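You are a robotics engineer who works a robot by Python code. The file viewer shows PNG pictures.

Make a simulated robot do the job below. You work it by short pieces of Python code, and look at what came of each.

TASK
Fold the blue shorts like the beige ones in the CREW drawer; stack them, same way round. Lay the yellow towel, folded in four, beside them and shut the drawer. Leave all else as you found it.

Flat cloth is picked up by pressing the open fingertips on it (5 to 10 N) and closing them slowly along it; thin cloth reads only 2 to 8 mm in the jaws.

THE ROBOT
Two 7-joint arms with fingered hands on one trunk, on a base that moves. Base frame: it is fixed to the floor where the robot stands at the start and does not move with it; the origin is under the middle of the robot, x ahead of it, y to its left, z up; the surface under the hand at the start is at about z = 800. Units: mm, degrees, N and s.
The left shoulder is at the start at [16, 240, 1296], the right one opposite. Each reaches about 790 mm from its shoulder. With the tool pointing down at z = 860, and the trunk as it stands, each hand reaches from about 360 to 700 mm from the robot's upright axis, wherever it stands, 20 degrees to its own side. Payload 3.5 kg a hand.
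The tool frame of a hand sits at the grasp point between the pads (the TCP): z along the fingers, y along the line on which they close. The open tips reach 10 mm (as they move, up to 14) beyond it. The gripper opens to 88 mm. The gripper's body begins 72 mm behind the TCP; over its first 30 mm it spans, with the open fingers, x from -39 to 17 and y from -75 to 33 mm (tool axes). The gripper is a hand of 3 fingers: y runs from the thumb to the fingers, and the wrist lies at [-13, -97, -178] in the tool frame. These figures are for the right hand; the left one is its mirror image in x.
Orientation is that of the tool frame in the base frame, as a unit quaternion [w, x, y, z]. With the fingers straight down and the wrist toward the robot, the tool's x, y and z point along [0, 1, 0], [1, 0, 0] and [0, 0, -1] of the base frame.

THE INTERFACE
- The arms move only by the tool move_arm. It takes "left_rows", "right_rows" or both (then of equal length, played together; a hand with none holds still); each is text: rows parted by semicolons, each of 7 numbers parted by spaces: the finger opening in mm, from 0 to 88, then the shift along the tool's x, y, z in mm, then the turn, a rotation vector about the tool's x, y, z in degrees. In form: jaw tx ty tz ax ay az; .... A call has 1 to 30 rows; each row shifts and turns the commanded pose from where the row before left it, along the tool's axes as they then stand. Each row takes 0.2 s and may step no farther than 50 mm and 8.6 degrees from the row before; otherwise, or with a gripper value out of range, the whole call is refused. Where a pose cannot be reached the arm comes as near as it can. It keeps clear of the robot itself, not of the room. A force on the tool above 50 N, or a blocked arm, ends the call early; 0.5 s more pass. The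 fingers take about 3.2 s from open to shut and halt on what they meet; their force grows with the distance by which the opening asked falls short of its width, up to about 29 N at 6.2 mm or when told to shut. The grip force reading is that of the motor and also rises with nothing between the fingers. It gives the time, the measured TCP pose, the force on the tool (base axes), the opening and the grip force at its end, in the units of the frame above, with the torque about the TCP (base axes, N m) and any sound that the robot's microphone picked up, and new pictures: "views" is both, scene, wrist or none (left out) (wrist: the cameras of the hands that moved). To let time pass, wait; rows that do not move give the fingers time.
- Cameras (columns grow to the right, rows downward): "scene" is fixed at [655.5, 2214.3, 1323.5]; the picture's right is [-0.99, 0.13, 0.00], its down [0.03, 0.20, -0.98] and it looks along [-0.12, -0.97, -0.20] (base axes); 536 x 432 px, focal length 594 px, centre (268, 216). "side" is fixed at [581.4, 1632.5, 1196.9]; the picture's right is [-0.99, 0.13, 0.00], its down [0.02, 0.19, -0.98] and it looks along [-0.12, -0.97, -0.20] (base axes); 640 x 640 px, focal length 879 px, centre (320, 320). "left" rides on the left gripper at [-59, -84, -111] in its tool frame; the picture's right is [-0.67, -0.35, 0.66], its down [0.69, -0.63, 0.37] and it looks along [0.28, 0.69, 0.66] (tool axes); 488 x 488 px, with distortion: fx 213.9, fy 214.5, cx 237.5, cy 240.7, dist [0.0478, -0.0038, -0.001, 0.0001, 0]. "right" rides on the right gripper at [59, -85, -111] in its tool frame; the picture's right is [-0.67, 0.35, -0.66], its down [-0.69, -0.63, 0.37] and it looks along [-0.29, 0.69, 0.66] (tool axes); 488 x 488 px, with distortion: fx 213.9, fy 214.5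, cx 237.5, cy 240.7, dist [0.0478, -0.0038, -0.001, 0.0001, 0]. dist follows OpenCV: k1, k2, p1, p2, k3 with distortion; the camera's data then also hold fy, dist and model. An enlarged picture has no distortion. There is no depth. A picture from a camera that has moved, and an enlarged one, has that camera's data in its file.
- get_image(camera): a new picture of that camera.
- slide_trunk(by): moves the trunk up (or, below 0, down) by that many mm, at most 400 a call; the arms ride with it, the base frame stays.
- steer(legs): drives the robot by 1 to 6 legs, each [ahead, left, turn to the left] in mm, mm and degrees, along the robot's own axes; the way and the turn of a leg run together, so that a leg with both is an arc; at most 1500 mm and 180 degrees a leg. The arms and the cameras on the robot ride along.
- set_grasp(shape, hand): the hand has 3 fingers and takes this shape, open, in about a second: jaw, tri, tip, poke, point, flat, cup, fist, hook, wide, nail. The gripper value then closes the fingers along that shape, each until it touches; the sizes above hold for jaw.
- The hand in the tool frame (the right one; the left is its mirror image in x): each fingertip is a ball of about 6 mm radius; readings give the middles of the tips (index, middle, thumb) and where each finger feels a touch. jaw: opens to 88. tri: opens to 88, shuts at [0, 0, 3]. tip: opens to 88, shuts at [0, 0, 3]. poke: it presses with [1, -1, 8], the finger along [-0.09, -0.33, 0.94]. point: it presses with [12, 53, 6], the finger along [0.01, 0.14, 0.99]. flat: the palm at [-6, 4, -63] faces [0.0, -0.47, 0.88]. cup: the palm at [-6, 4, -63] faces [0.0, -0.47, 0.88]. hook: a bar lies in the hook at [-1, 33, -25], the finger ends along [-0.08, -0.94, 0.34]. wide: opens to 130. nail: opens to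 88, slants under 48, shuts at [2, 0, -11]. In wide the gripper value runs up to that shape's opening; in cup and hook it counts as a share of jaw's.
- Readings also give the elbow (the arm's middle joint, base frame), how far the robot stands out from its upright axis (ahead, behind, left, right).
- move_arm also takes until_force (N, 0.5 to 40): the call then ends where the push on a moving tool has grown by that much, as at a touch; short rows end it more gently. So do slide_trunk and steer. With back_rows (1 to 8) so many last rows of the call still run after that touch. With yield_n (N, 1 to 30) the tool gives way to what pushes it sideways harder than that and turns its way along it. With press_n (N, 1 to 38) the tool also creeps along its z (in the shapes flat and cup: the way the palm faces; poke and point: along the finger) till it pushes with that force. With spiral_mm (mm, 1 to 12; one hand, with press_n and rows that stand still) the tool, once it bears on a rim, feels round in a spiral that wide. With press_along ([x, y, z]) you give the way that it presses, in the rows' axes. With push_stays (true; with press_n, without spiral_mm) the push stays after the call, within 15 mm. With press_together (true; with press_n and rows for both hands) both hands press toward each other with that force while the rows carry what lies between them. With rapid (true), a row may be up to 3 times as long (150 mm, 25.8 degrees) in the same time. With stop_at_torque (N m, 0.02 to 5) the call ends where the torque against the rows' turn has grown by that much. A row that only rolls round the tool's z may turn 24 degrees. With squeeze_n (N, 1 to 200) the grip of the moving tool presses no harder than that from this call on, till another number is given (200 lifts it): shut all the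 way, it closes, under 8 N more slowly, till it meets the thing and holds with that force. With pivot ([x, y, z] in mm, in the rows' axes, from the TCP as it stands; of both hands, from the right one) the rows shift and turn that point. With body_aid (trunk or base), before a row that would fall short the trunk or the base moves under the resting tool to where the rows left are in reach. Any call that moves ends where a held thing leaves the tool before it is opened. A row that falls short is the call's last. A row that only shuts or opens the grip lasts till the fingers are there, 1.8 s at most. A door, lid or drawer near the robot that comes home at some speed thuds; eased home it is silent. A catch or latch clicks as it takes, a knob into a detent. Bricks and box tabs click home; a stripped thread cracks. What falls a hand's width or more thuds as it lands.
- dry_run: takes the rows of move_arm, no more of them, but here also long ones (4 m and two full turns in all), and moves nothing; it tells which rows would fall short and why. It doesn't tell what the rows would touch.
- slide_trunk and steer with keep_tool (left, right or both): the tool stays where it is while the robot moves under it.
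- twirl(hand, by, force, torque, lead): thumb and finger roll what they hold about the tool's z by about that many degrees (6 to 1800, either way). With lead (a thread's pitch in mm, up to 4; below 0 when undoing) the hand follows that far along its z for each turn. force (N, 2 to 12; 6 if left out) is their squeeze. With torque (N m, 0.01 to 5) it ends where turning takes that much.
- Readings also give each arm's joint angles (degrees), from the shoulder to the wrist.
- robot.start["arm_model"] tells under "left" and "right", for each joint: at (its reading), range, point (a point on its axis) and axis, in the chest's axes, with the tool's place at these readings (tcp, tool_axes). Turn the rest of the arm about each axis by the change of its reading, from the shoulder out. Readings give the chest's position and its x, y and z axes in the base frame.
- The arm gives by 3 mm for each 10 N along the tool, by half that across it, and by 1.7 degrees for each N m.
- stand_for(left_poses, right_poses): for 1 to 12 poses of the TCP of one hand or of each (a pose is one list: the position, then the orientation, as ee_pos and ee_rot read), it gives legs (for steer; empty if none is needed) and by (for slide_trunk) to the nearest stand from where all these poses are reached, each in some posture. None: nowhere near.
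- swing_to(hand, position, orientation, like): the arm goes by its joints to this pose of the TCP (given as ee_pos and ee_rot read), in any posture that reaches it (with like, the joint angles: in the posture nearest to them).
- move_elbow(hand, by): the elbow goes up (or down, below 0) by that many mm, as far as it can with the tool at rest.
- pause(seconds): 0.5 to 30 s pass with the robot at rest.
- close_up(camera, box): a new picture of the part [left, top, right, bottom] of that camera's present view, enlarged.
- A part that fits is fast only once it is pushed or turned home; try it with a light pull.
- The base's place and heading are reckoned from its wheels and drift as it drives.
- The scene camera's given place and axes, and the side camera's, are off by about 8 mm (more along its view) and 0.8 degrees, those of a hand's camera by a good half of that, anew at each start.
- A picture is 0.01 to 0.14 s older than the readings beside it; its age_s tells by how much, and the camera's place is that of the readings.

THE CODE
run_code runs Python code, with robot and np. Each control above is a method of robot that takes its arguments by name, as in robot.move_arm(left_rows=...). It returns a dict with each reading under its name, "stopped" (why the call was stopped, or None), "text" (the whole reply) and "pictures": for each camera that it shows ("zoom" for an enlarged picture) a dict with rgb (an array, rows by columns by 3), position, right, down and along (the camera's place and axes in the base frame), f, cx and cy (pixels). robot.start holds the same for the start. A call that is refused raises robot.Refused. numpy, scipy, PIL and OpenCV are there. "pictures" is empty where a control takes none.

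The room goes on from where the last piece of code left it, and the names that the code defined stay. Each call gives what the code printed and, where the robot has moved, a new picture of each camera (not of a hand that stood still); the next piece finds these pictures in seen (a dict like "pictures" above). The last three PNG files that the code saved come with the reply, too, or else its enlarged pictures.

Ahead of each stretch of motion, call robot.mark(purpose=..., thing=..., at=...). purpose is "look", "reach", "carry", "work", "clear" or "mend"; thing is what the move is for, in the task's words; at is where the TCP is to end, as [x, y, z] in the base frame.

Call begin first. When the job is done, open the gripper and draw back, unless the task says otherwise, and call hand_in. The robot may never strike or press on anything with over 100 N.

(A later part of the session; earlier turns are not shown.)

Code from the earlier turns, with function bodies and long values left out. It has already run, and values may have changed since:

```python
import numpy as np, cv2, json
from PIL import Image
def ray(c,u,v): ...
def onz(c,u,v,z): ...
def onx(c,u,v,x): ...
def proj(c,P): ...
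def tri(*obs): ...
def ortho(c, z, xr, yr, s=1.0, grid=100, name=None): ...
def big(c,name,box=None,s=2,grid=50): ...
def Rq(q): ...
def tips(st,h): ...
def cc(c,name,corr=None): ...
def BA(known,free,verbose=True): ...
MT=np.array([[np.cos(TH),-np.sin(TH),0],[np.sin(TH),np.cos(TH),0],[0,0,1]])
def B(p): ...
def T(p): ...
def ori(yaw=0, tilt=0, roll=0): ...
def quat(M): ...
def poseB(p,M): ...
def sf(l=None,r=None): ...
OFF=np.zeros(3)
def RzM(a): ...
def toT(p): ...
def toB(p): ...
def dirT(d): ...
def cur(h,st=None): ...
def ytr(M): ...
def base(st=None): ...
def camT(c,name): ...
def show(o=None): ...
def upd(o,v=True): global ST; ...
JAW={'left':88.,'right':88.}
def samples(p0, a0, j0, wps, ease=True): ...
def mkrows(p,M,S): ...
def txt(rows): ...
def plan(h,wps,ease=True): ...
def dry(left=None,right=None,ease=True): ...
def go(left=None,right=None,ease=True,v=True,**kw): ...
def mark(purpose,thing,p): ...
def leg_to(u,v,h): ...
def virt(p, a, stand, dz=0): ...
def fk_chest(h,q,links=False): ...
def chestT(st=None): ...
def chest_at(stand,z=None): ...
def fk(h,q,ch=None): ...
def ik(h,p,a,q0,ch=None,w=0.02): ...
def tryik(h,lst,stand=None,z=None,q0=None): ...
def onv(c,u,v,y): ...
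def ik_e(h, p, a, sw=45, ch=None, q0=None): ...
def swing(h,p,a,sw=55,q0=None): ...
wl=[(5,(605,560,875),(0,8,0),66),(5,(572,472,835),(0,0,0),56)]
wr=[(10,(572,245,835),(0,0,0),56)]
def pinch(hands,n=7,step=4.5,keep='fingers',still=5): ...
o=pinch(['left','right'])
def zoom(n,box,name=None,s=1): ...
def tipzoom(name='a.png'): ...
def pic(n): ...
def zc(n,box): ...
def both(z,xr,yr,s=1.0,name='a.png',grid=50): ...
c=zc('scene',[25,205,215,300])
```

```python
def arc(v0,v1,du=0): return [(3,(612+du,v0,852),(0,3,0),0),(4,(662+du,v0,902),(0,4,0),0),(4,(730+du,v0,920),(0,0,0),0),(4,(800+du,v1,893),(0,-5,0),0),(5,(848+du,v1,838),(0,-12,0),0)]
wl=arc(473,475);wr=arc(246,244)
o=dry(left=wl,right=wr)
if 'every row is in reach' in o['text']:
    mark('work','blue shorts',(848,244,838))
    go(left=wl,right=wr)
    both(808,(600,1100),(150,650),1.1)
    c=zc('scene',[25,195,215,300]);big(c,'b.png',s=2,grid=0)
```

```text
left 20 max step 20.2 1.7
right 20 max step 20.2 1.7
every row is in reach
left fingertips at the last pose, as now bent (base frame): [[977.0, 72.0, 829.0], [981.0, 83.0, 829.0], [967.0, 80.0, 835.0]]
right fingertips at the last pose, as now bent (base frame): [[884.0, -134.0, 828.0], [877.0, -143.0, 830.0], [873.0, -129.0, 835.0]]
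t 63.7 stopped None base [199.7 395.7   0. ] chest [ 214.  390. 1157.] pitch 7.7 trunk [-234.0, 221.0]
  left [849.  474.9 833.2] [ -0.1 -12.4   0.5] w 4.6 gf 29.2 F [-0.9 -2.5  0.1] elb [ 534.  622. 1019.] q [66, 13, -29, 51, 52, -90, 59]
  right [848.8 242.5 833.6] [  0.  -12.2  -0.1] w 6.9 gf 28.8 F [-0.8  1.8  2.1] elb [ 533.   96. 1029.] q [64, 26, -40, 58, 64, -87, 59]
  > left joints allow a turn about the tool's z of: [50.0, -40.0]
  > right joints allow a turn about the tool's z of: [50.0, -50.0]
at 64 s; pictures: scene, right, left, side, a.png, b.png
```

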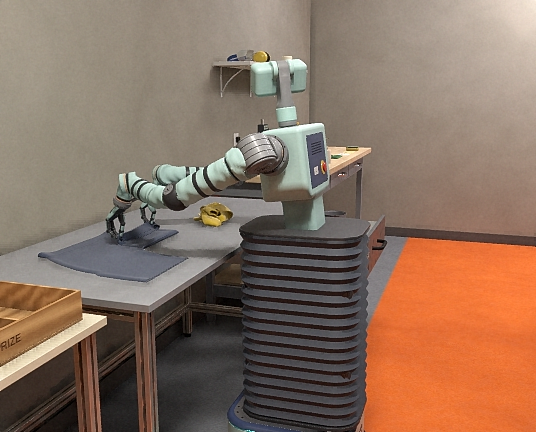

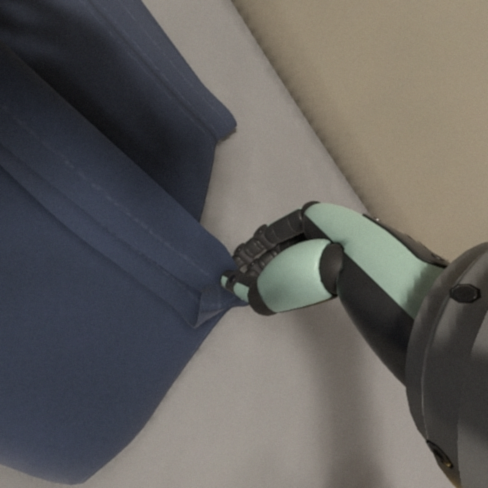

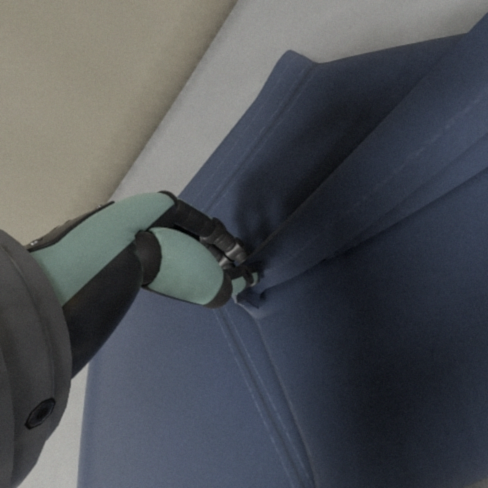

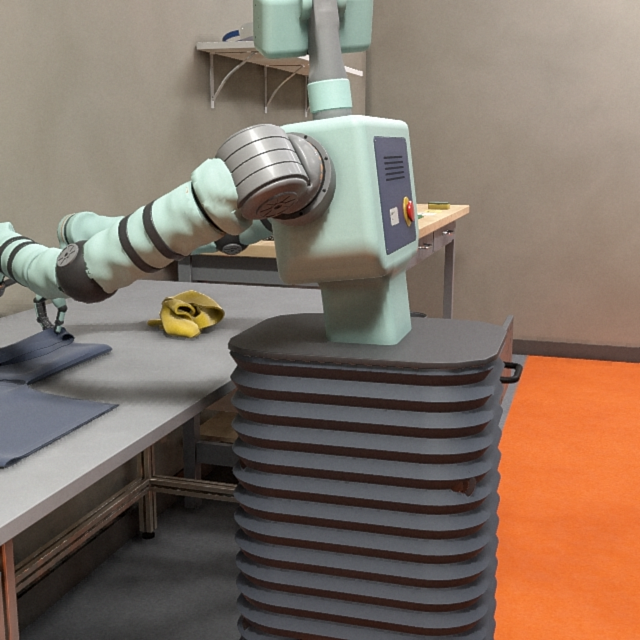

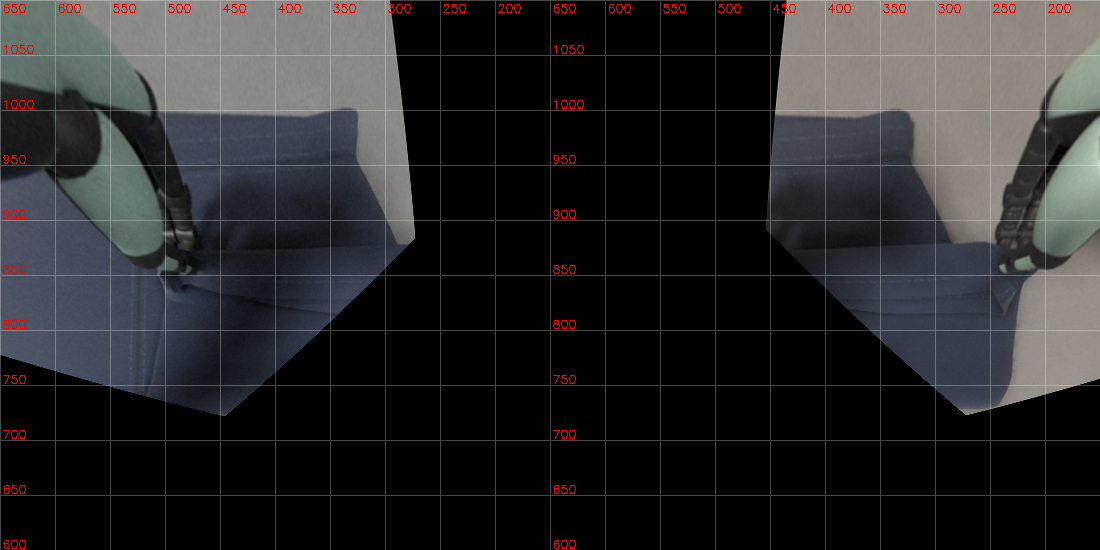

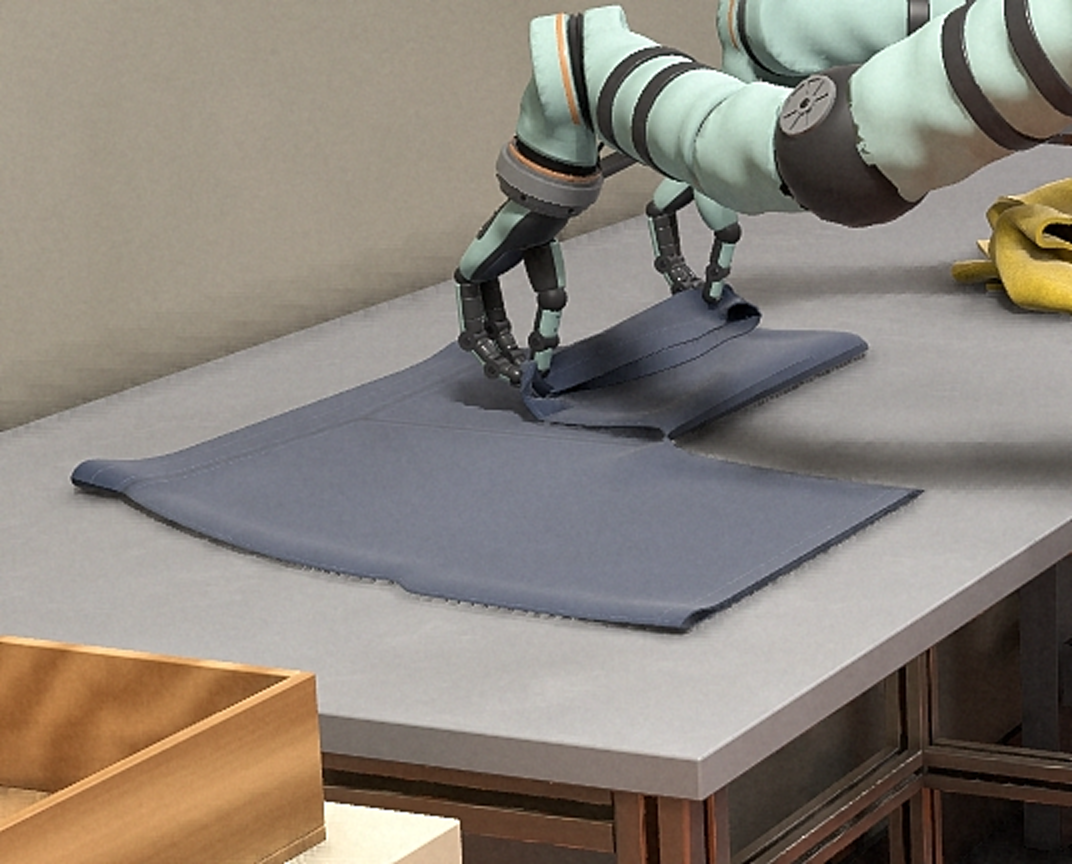

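```python
def rel(v): return [(3,(862,v,829),(0,-8,0),0),(4,(877,v,827),(0,0,0),24),(5,(930,v,829),(0,10,0),44),(4,(935,v,885),(0,14,0),56)]
wl=rel(475);wr=rel(243)
o=dry(left=wl,right=wr)
if 'every row is in reach' in o['text']:
    mark('clear','blue shorts',(935,243,885))
    go(left=wl,right=wr)
    both(808,(600,1100),(150,650),1.1)
    c=zc('scene',[25,195,215,300]);big(c,'b.png',s=2,grid=0)
```

```text
left 16 max step 18.8 2.2
right 16 max step 18.8 2.2
every row is in reach
left fingertips at the last pose, as now bent (base frame): [[1055.0, 34.0, 885.0], [1059.0, 49.0, 884.0], [1044.0, 42.0, 884.0]]
right fingertips at the last pose, as now bent (base frame): [[965.0, -167.0, 885.0], [955.0, -180.0, 885.0], [953.0, -163.0, 884.0]]
t 67.5 stopped None base [199.7 395.7   0. ] chest [ 214.  390. 1158.] pitch 7.6 trunk [-234.0, 221.0]
  left [935.5 474.4 884. ] [-0.1 14.  -0.1] w 56.1 gf 0.0 F [ 0.2 -0.   0.1] elb [ 544.  628. 1037.] q [69, 16, -37, 49, 31, -62, 60]
  right [936.2 242.1 884.1] [-0.2 13.9  0.2] w 58.7 gf 0.0 F [ 0.4 -0.2 -1.3] elb [ 540.   98. 1043.] q [67, 26, -43, 55, 40, -59, 60]
  > left joints allow a turn about the tool's z of: [40.0, -30.0]
  > right joints allow a turn about the tool's z of: [50.0, -50.0]
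at 67 s; pictures: scene, right, left, side, a.png, b.png
```

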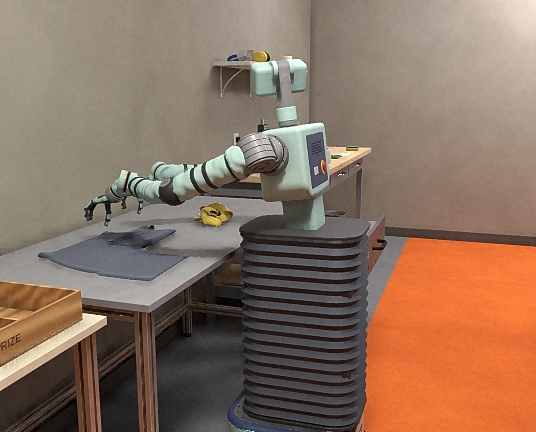

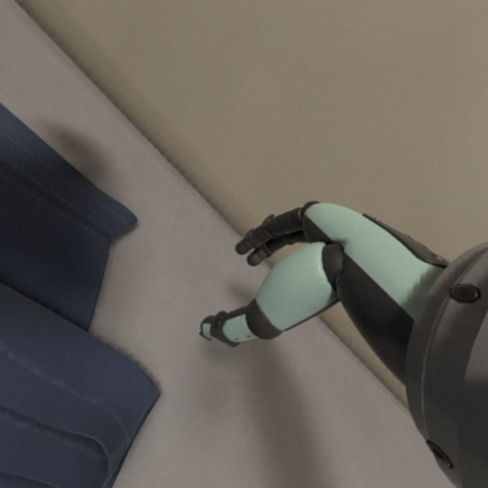

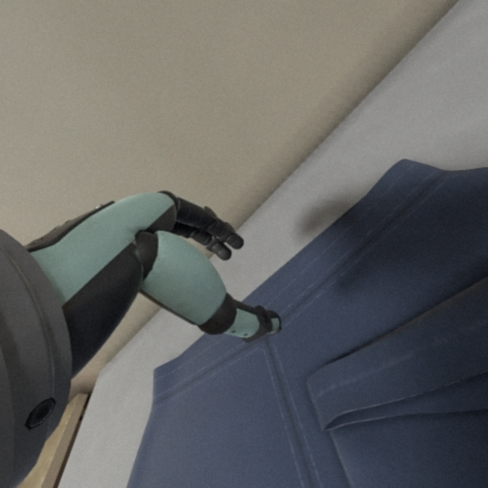

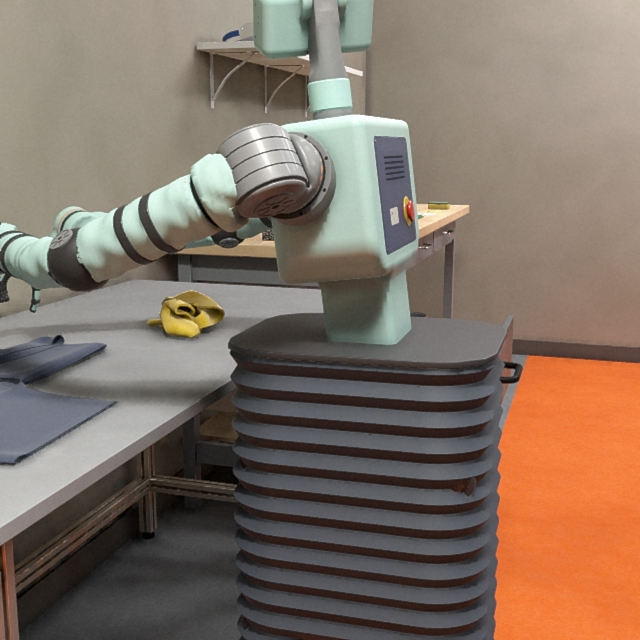

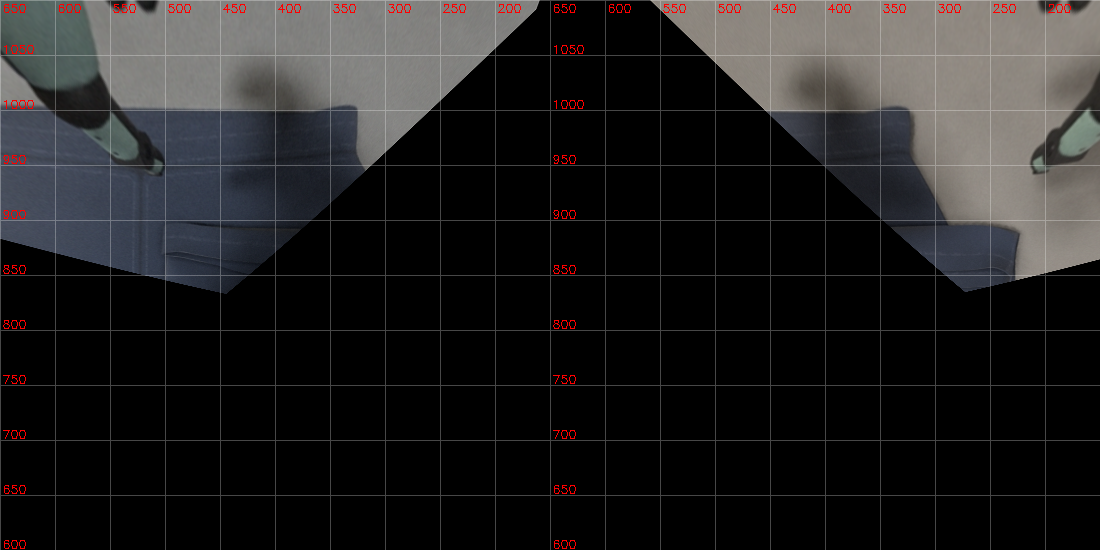

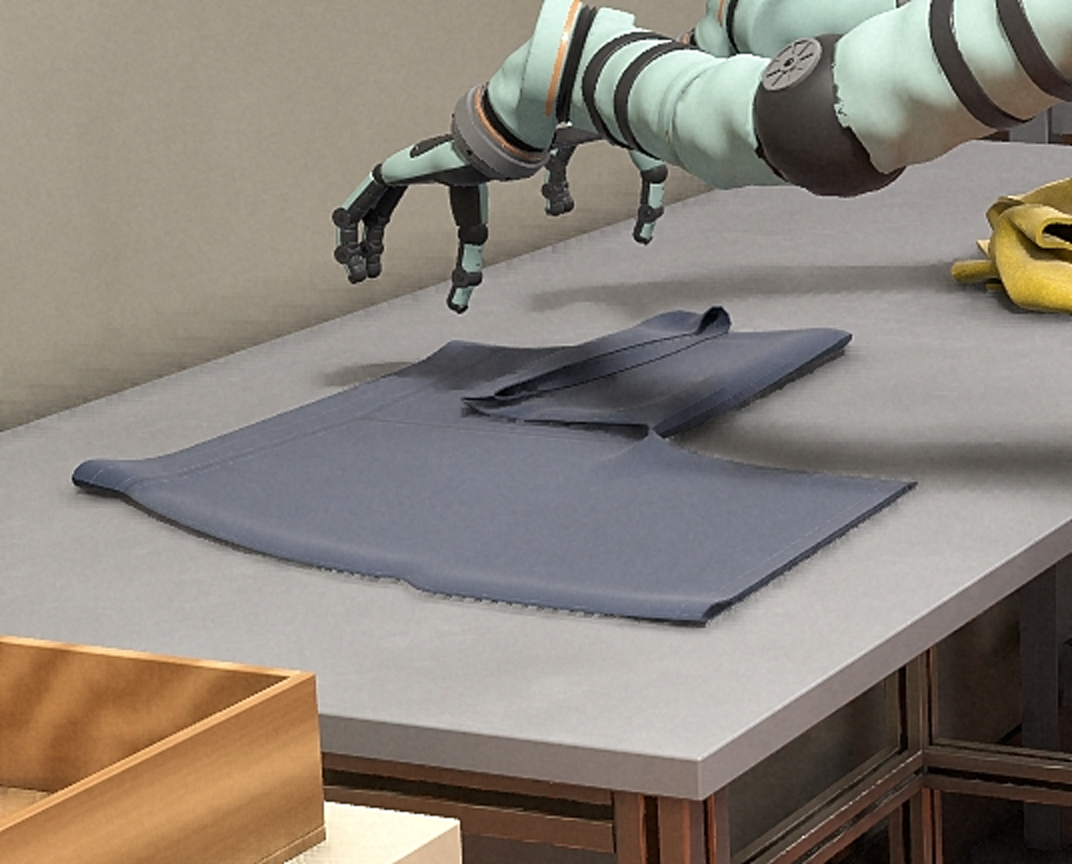

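```python
mark('mend','blue shorts',(820,255,865))
go(left=[(7,(815,455,868),(0,0,0),30)],right=[(7,(815,255,868),(0,0,0),30)])
both(812,(680,1040),(180,580),1.4)
a=zoom('left',[200,60,488,348])['rgb'];b=zoom('right',[0,60,288,348])['rgb']
Image.fromarray(np.hstack([a,b])).save('b.png')
c=zc('scene',[95,220,185,260]);big(c,'c.png',s=2,grid=0)
```

```text
t 69.4 stopped None base [199.7 395.7   0. ] chest [ 213.  390. 1158.] pitch 7.6 trunk [-234.0, 221.0]
  left [814.7 454.8 868.7] [-0.2  0.1 -0.2] w 28.4 gf 0.1 F [ 0.9 -0.8 -0.7] elb [506. 653. 977.] q [55, 16, -32, 80, 45, -98, 73]
  right [814.  254.4 868.8] [-0.2 -0.  -0.3] w 28.1 gf 0.0 F [1.4 0.2 0.8] elb [ 504.   51. 1005.] q [56, 32, -40, 86, 55, -92, 75]
  > left joints allow a turn about the tool's z of: [100.0, -80.0]
  > right joints allow a turn about the tool's z of: [90.0, -100.0]
at 69 s; pictures: scene, right, left, side, a.png, b.png, c.png
```

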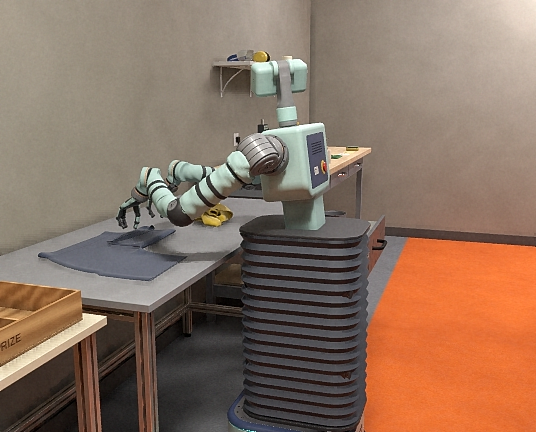

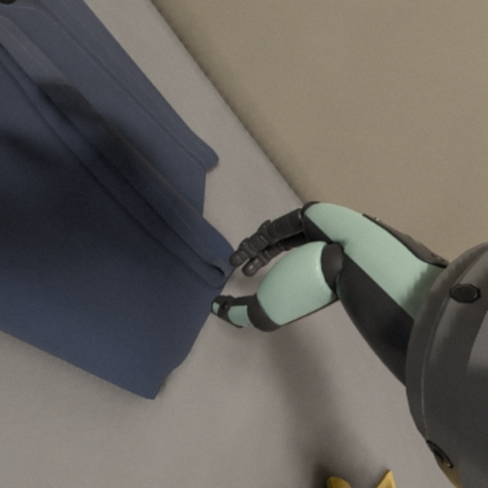

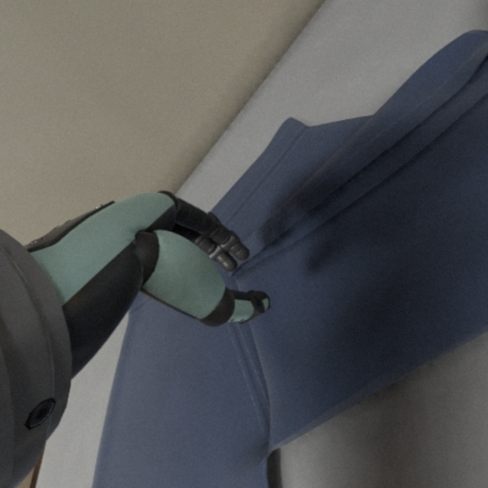

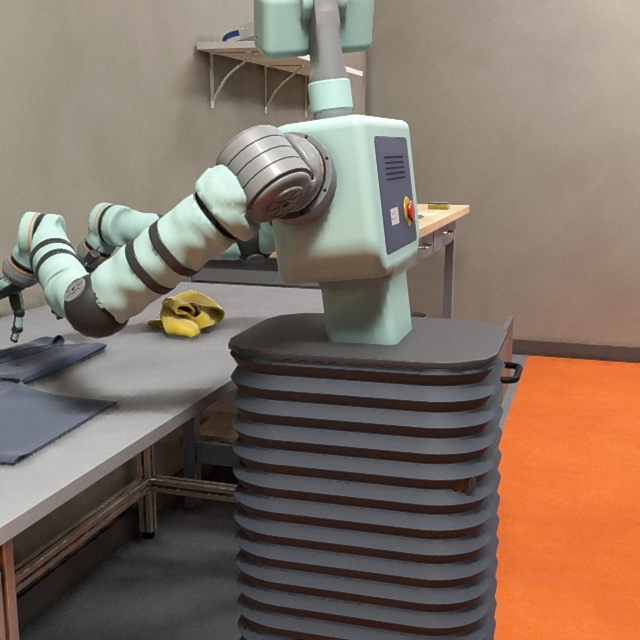

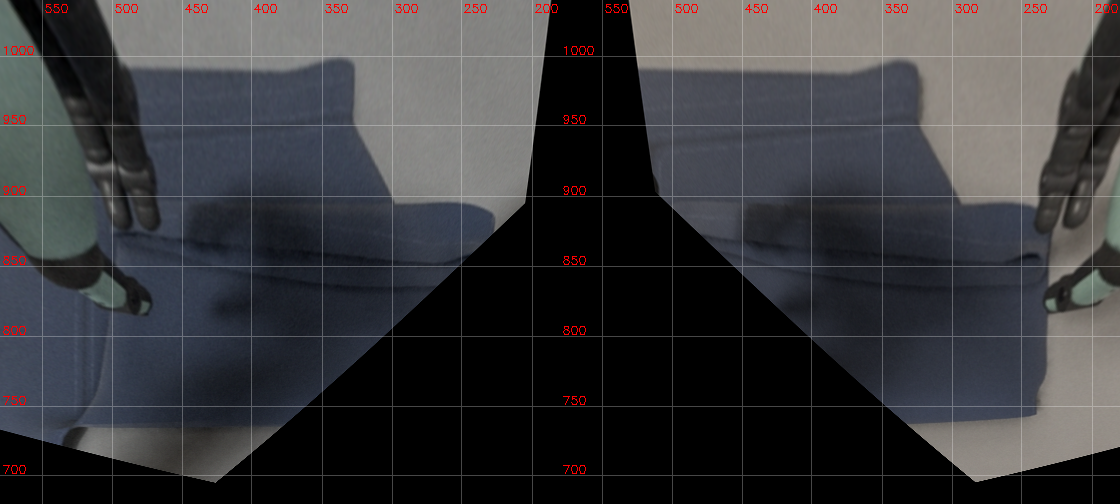

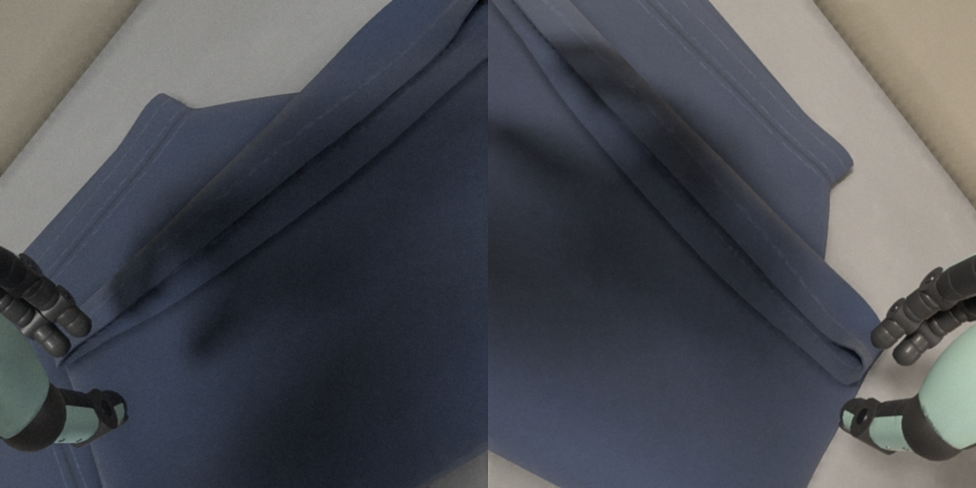

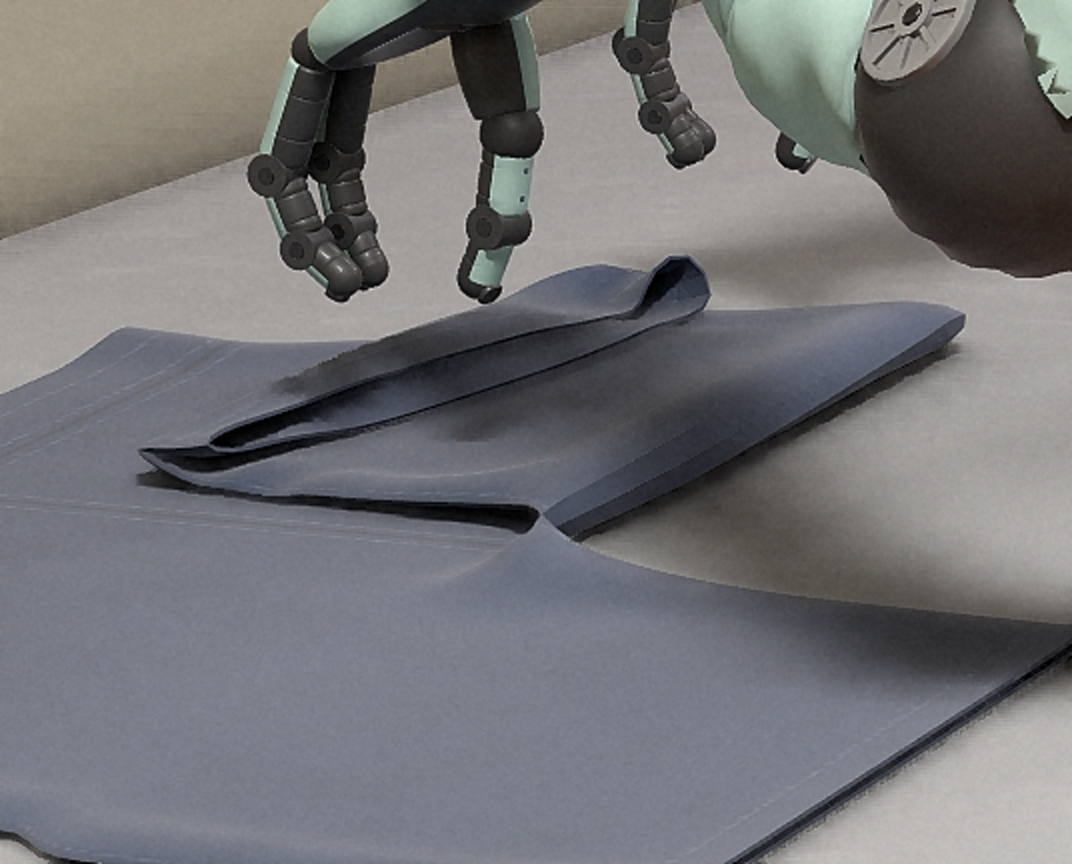

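```python
def thumb_tcp(pt,a,j):  # TCP that puts the thumb ball's middle at pt
    return np.array(pt,float)-ori(*a)@np.array([0,-(j/2+6.4),2.3])
def sweep(v,zb,u0,u1,a=(0,35,0),j=66):
    return [(7,thumb_tcp((u0,v,zb+6+4),a,j),a,j),(2,thumb_tcp((u0+10,v,zb+6),a,j),a,j),(10,thumb_tcp((u1,v,zb+6),a,j),a,j),(4,thumb_tcp((u1-5,v,zb+60),a,j),a,j)]
wl=sweep(445,808,808,935);wr=sweep(262,807,805,935)
o=dry(left=wl,right=wr)
if 'every row is in reach' in o['text']:
    mark('mend','blue shorts',wr[2][1])
    go(left=wl,right=wr)
    both(812,(680,1040),(180,580),1.4)
    c=zc('scene',[85,215,185,265]);big(c,'c.png',s=2,grid=0)
```

```text
left 23 max step 18.4 6.9
right 23 max step 18.4 7.0
every row is in reach
left fingertips at the last pose, as now bent (base frame): [[1075.0, -5.0, 901.0], [1080.0, 8.0, 902.0], [1044.0, 14.0, 879.0]]
right fingertips at the last pose, as now bent (base frame): [[1002.0, -162.0, 900.0], [998.0, -176.0, 901.0], [969.0, -153.0, 878.0]]
t 75.1 stopped None base [199.7 395.7   0. ] chest [ 214.  390. 1157.] pitch 7.7 trunk [-234.0, 221.0]
  left [960.7 445.1 892.6] [ 0.3 34.9  0.2] w 66.0 gf 0.0 F [0.6 0.9 1.3] elb [ 537.  613. 1025.] q [68, 13, -47, 46, -3, -47, 86]
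  right [961.3 262.6 890.3] [-0.  34.9  0.1] w 68.0 gf 0.1 F [ 1.3 -0.4 -1.9] elb [ 532.  104. 1023.] q [64, 24, -50, 55, 3, -43, 85]
  > left joints allow a turn about the tool's z of: [40.0, -30.0]
  > right joints allow a turn about the tool's z of: [50.0, -70.0]
at 75 s; pictures: scene, right, left, side, a.png, c.png
```

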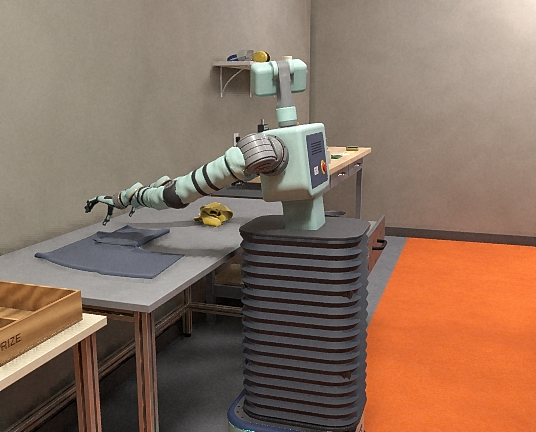

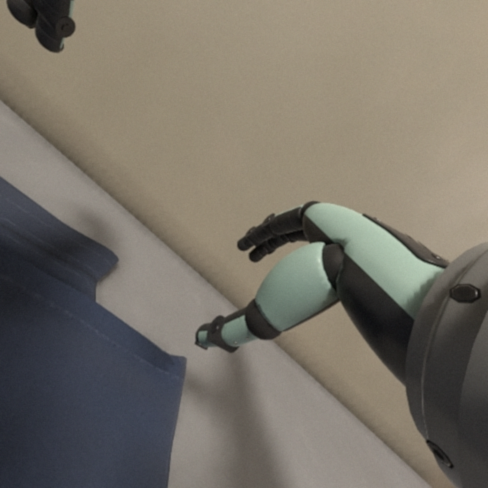

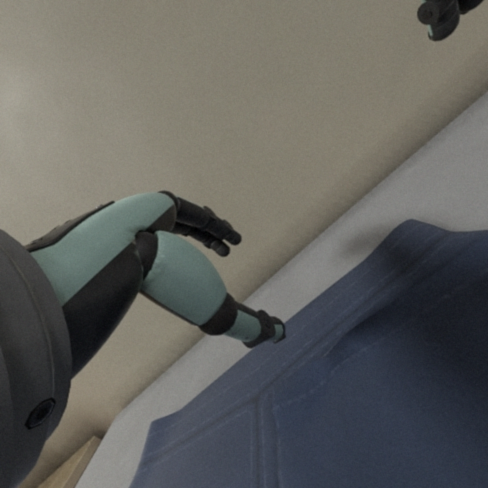

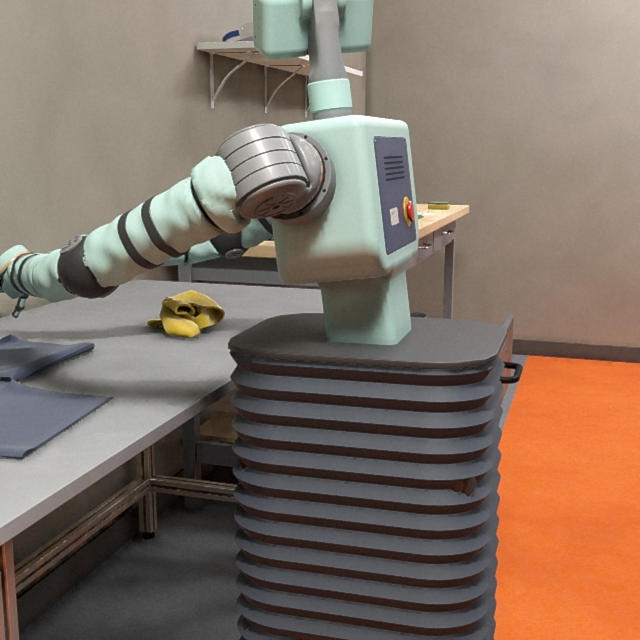

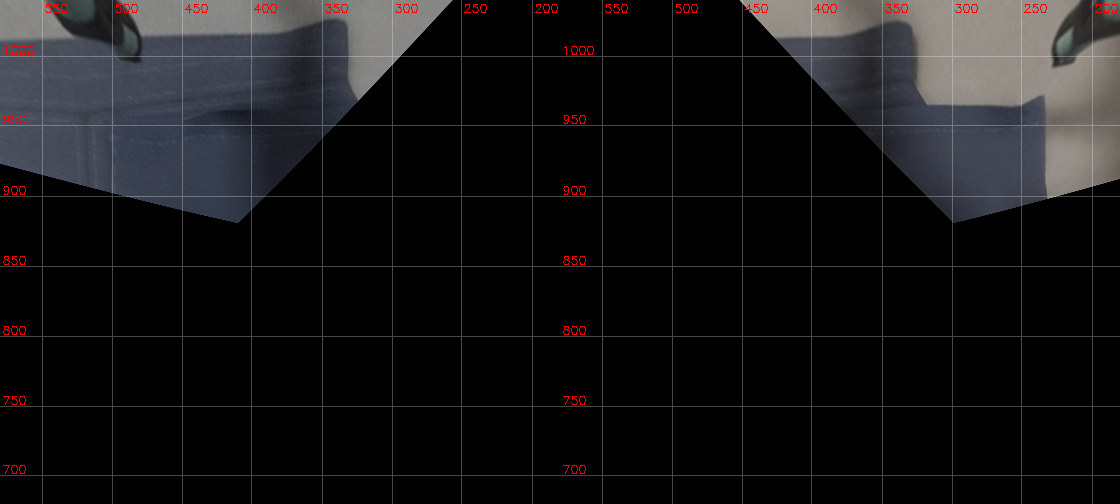

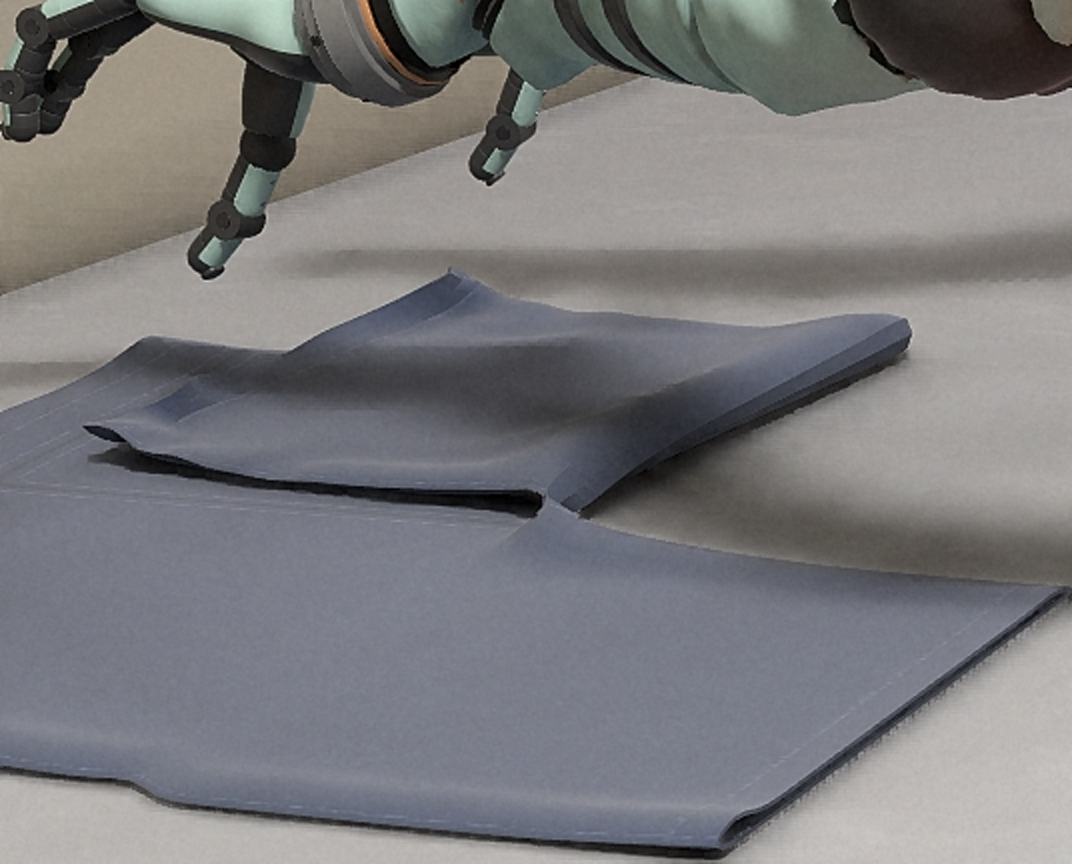

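```python
c=zc('scene',[25,205,215,300]);ortho(c,804,(450,1100),(150,950),1.2,50,'c.png')
mark('reach','blue shorts',(595,600,812))
o=upd(robot.steer(legs=[leg_to(215,700,0)]))
wl=[(6,(770,800,890),(0,15,0),56),(8,(600,825,845),(0,0,0),50)];wr=[(6,(770,585,890),(0,15,0),56),(8,(600,598,845),(0,0,0),50)]
o=dry(left=wl,right=wr)
if 'every row is in reach' in o['text']:
    go(left=wl,right=wr)
    both(804,(480,1100),(480,940),1.2)
```

```text
t 77.8 stopped None base [2.132e+02 6.915e+02 2.000e-01] chest [ 228.  690. 1157.] pitch 7.7 trunk [-234.0, 221.0]
  left [974.7 748.7 892.3] [ 0.5 34.9  0.2] w 66.0 gf 0.0 F [-0.2  0.4  1.6] elb [ 551.  915. 1025.] q [68, 13, -47, 46, -3, -47, 86]
  right [976.2 565.9 890.4] [ 0.3 34.8  0.1] w 68.0 gf 0.0 F [ 0.1  0.4 -0.6] elb [ 547.  405. 1023.] q [64, 24, -50, 55, 3, -44, 85]
left 14 max step 42.8 4.1
right 14 max step 41.9 4.0
every row is in reach
left fingertips at the last pose, as now bent (base frame): [[921.0, 481.0, 841.0], [926.0, 494.0, 841.0], [852.0, 518.0, 843.0]]
right fingertips at the last pose, as now bent (base frame): [[830.0, 284.0, 841.0], [824.0, 271.0, 842.0], [757.0, 312.0, 842.0]]
t 81.5 stopped None base [2.131e+02 6.913e+02 2.000e-01] chest [ 226.  690. 1157.] pitch 7.6 trunk [-234.0, 221.0]
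  left [599.4 824.7 846.1] [ 0.2  0.1 -0.1] w 50.2 gf 0.1 F [ 0.1 -0.4 -0.2] elb [ 354. 1039.  884.] q [19, 26, -33, 135, 46, -125, 90]
  right [599.7 598.4 845.2] [0.2 0.1 0.2] w 52.1 gf 0.1 F [ 0.5 -0.8  2.3] elb [396. 350. 896.] q [27, 26, -43, 132, 49, -130, 103]
  > left joints allow a turn about the tool's z of: [320.0, -50.0]
  > right joints allow a turn about the tool's z of: [40.0, -330.0]
at 81 s; pictures: scene, right, left, side, c.png, a.png
```

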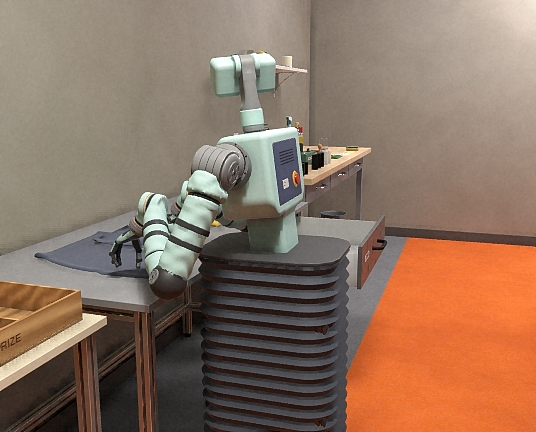

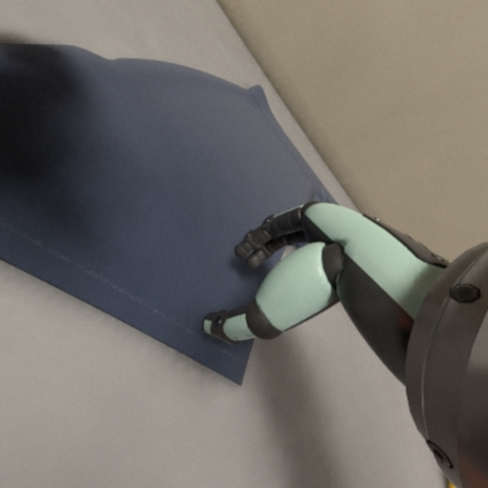

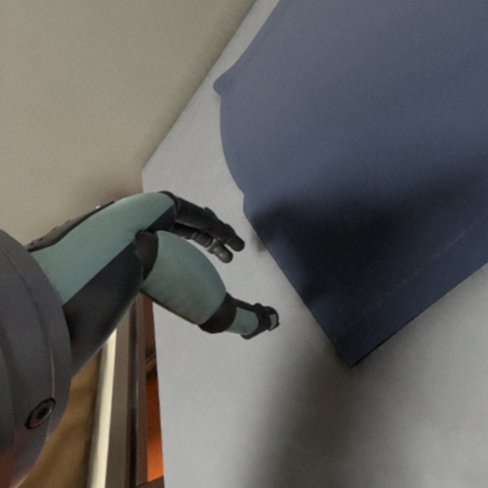

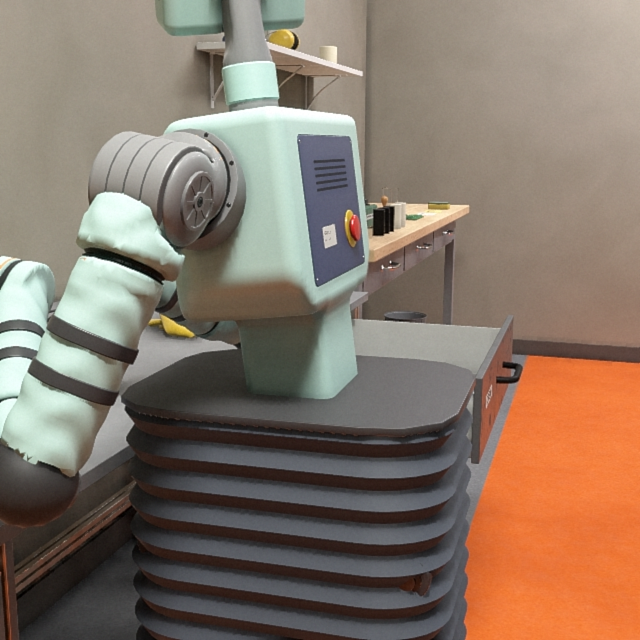

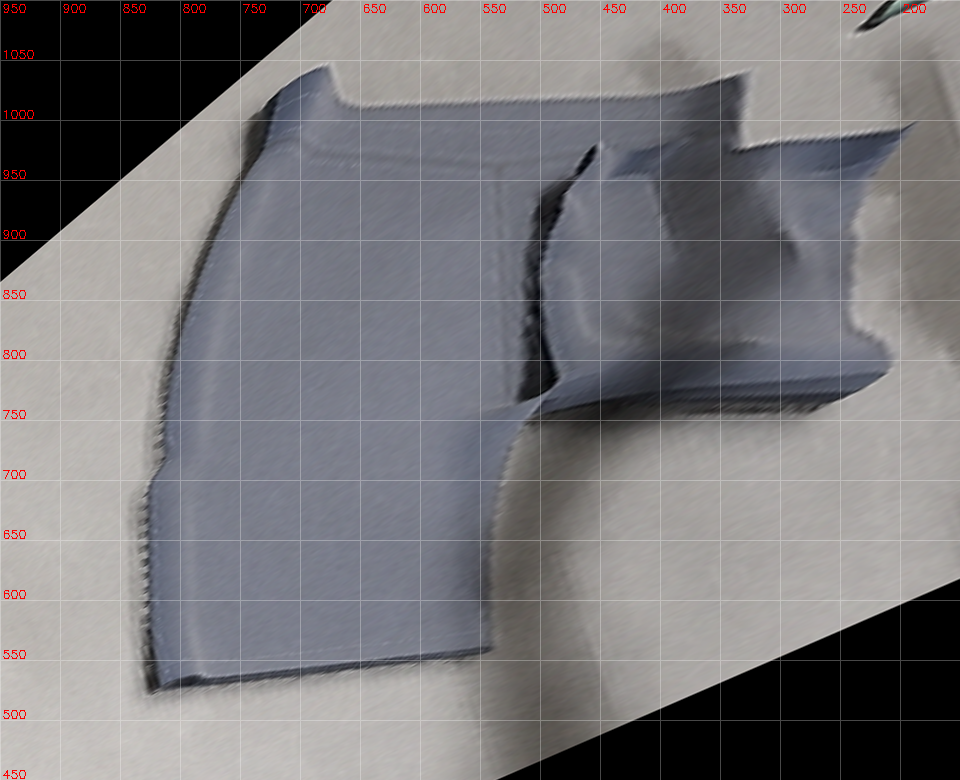

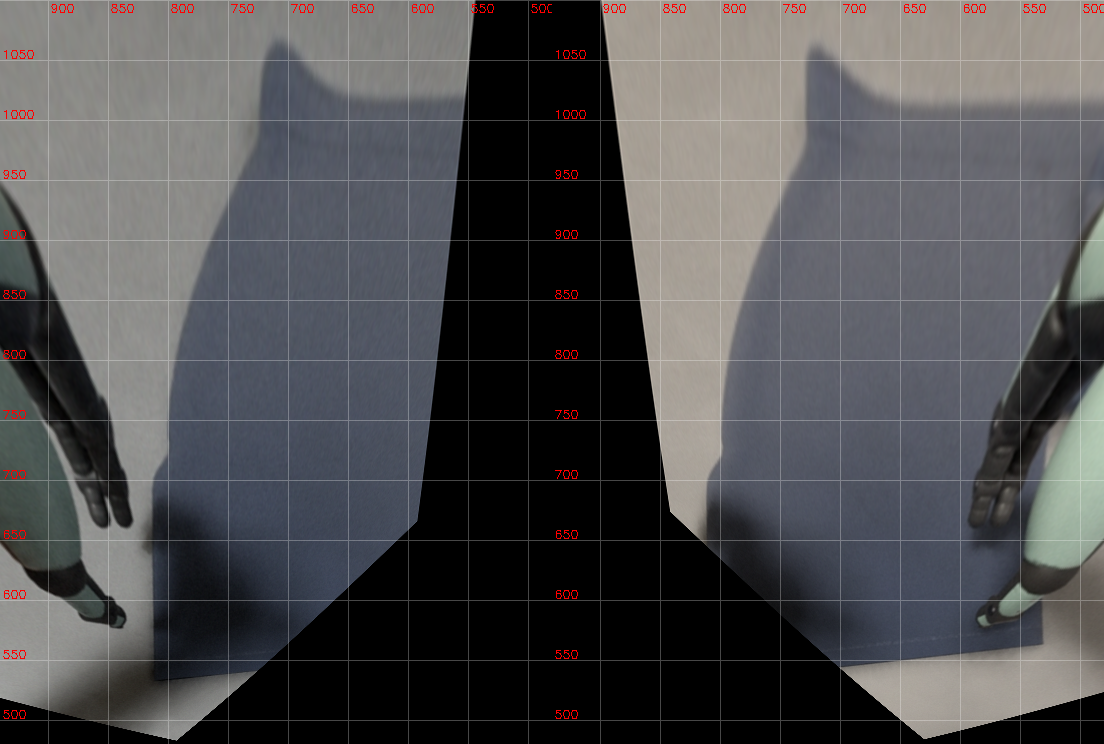

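```python
mark('reach','blue shorts',(625,564,811))
go(left=[(5,(577,790,826),(6,0,0),50),(2,(576,788,817),(6,0,0),50)],right=[(5,(600,563,826),(6,0,0),50),(2,(600,561,817),(6,0,0),50)],v=False)
o=pinch(['left','right'])
ok=min(o['left_gripper_width'],o['right_gripper_width'])>3
tipzoom('b.png')
wl=[(3,(612,792,853),(5,3,0),0),(4,(670,796,915),(4,4,0),0),(4,(745,801,935),(2,0,0),0),(4,(820,806,903),(1,-5,0),0),(5,(872,808,836),(0,-10,0),0)]
wr=[(3,(635,565,850),(5,3,0),0),(4,(685,569,900),(4,4,0),0),(4,(752,574,918),(2,0,0),0),(4,(822,579,893),(1,-5,0),0),(5,(872,581,836),(0,-10,0),0)]
o=dry(left=wl,right=wr)
if ok and 'every row is in reach' in o['text']:
    mark('work','blue shorts',(872,581,836))
    go(left=wl,right=wr)
    both(812,(700,1060),(480,900),1.3)
    c=zc('scene',[25,205,175,290]);big(c,'c.png',s=2,grid=0)
```

```text
t 87.4 stopped None base [2.131e+02 6.913e+02 2.000e-01] chest [ 223.  690. 1157.] pitch 7.4 trunk [-234.0, 221.0]
  left [600.2 791.3 810.7] [5.9 0.2 0. ] w 10.6 gf 29.4 F [-1.3  1.1  9. ] elb [ 354. 1012.  875.] q [19, 21, -41, 126, 35, -123, 96]
  right [624.1 564.1 810.5] [ 5.7  0.3 -0.1] w 6.9 gf 28.8 F [0.1 2.5 7.1] elb [393. 297. 924.] q [27, 37, -43, 126, 44, -105, 89]
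  > left_mean force: [-1.41, 0.77, 8.68]
  > right_mean force: [-0.59, 2.14, 8.64]
  > left joints allow a turn about the tool's z of: [320.0, -40.0]
  > right joints allow a turn about the tool's z of: [60.0, -310.0]
left 20 max step 23.6 1.4
right 20 max step 20.0 1.4
every row is in reach
left fingertips at the last pose, as now bent (base frame): [[1137.0, 362.0, 827.0], [1144.0, 377.0, 827.0], [1130.0, 371.0, 834.0]]
right fingertips at the last pose, as now bent (base frame): [[1045.0, 167.0, 827.0], [1038.0, 155.0, 829.0], [1035.0, 167.0, 833.0]]
t 92.8 stopped None base [2.131e+02 6.913e+02 2.000e-01] chest [ 228.  690. 1157.] pitch 7.7 trunk [-234.0, 221.0]
  left [873.4 807.3 831.3] [  0.  -10.2   0. ] w 7.9 gf 29.2 F [-0.5  0.1  0.9] elb [ 542.  935. 1009.] q [63, 14, -24, 53, 48, -88, 54]
  right [873.1 580.9 831.3] [  0.  -10.4  -0.4] w 3.3 gf 29.0 F [-0.4  0.9  2.8] elb [ 552.  435. 1025.] q [66, 18, -35, 53, 56, -86, 59]
  > left joints allow a turn about the tool's z of: [50.0, -40.0]
  > right joints allow a turn about the tool's z of: [40.0, -50.0]
at 93 s; pictures: scene, right, left, side, b.png, a.png, c.png
```

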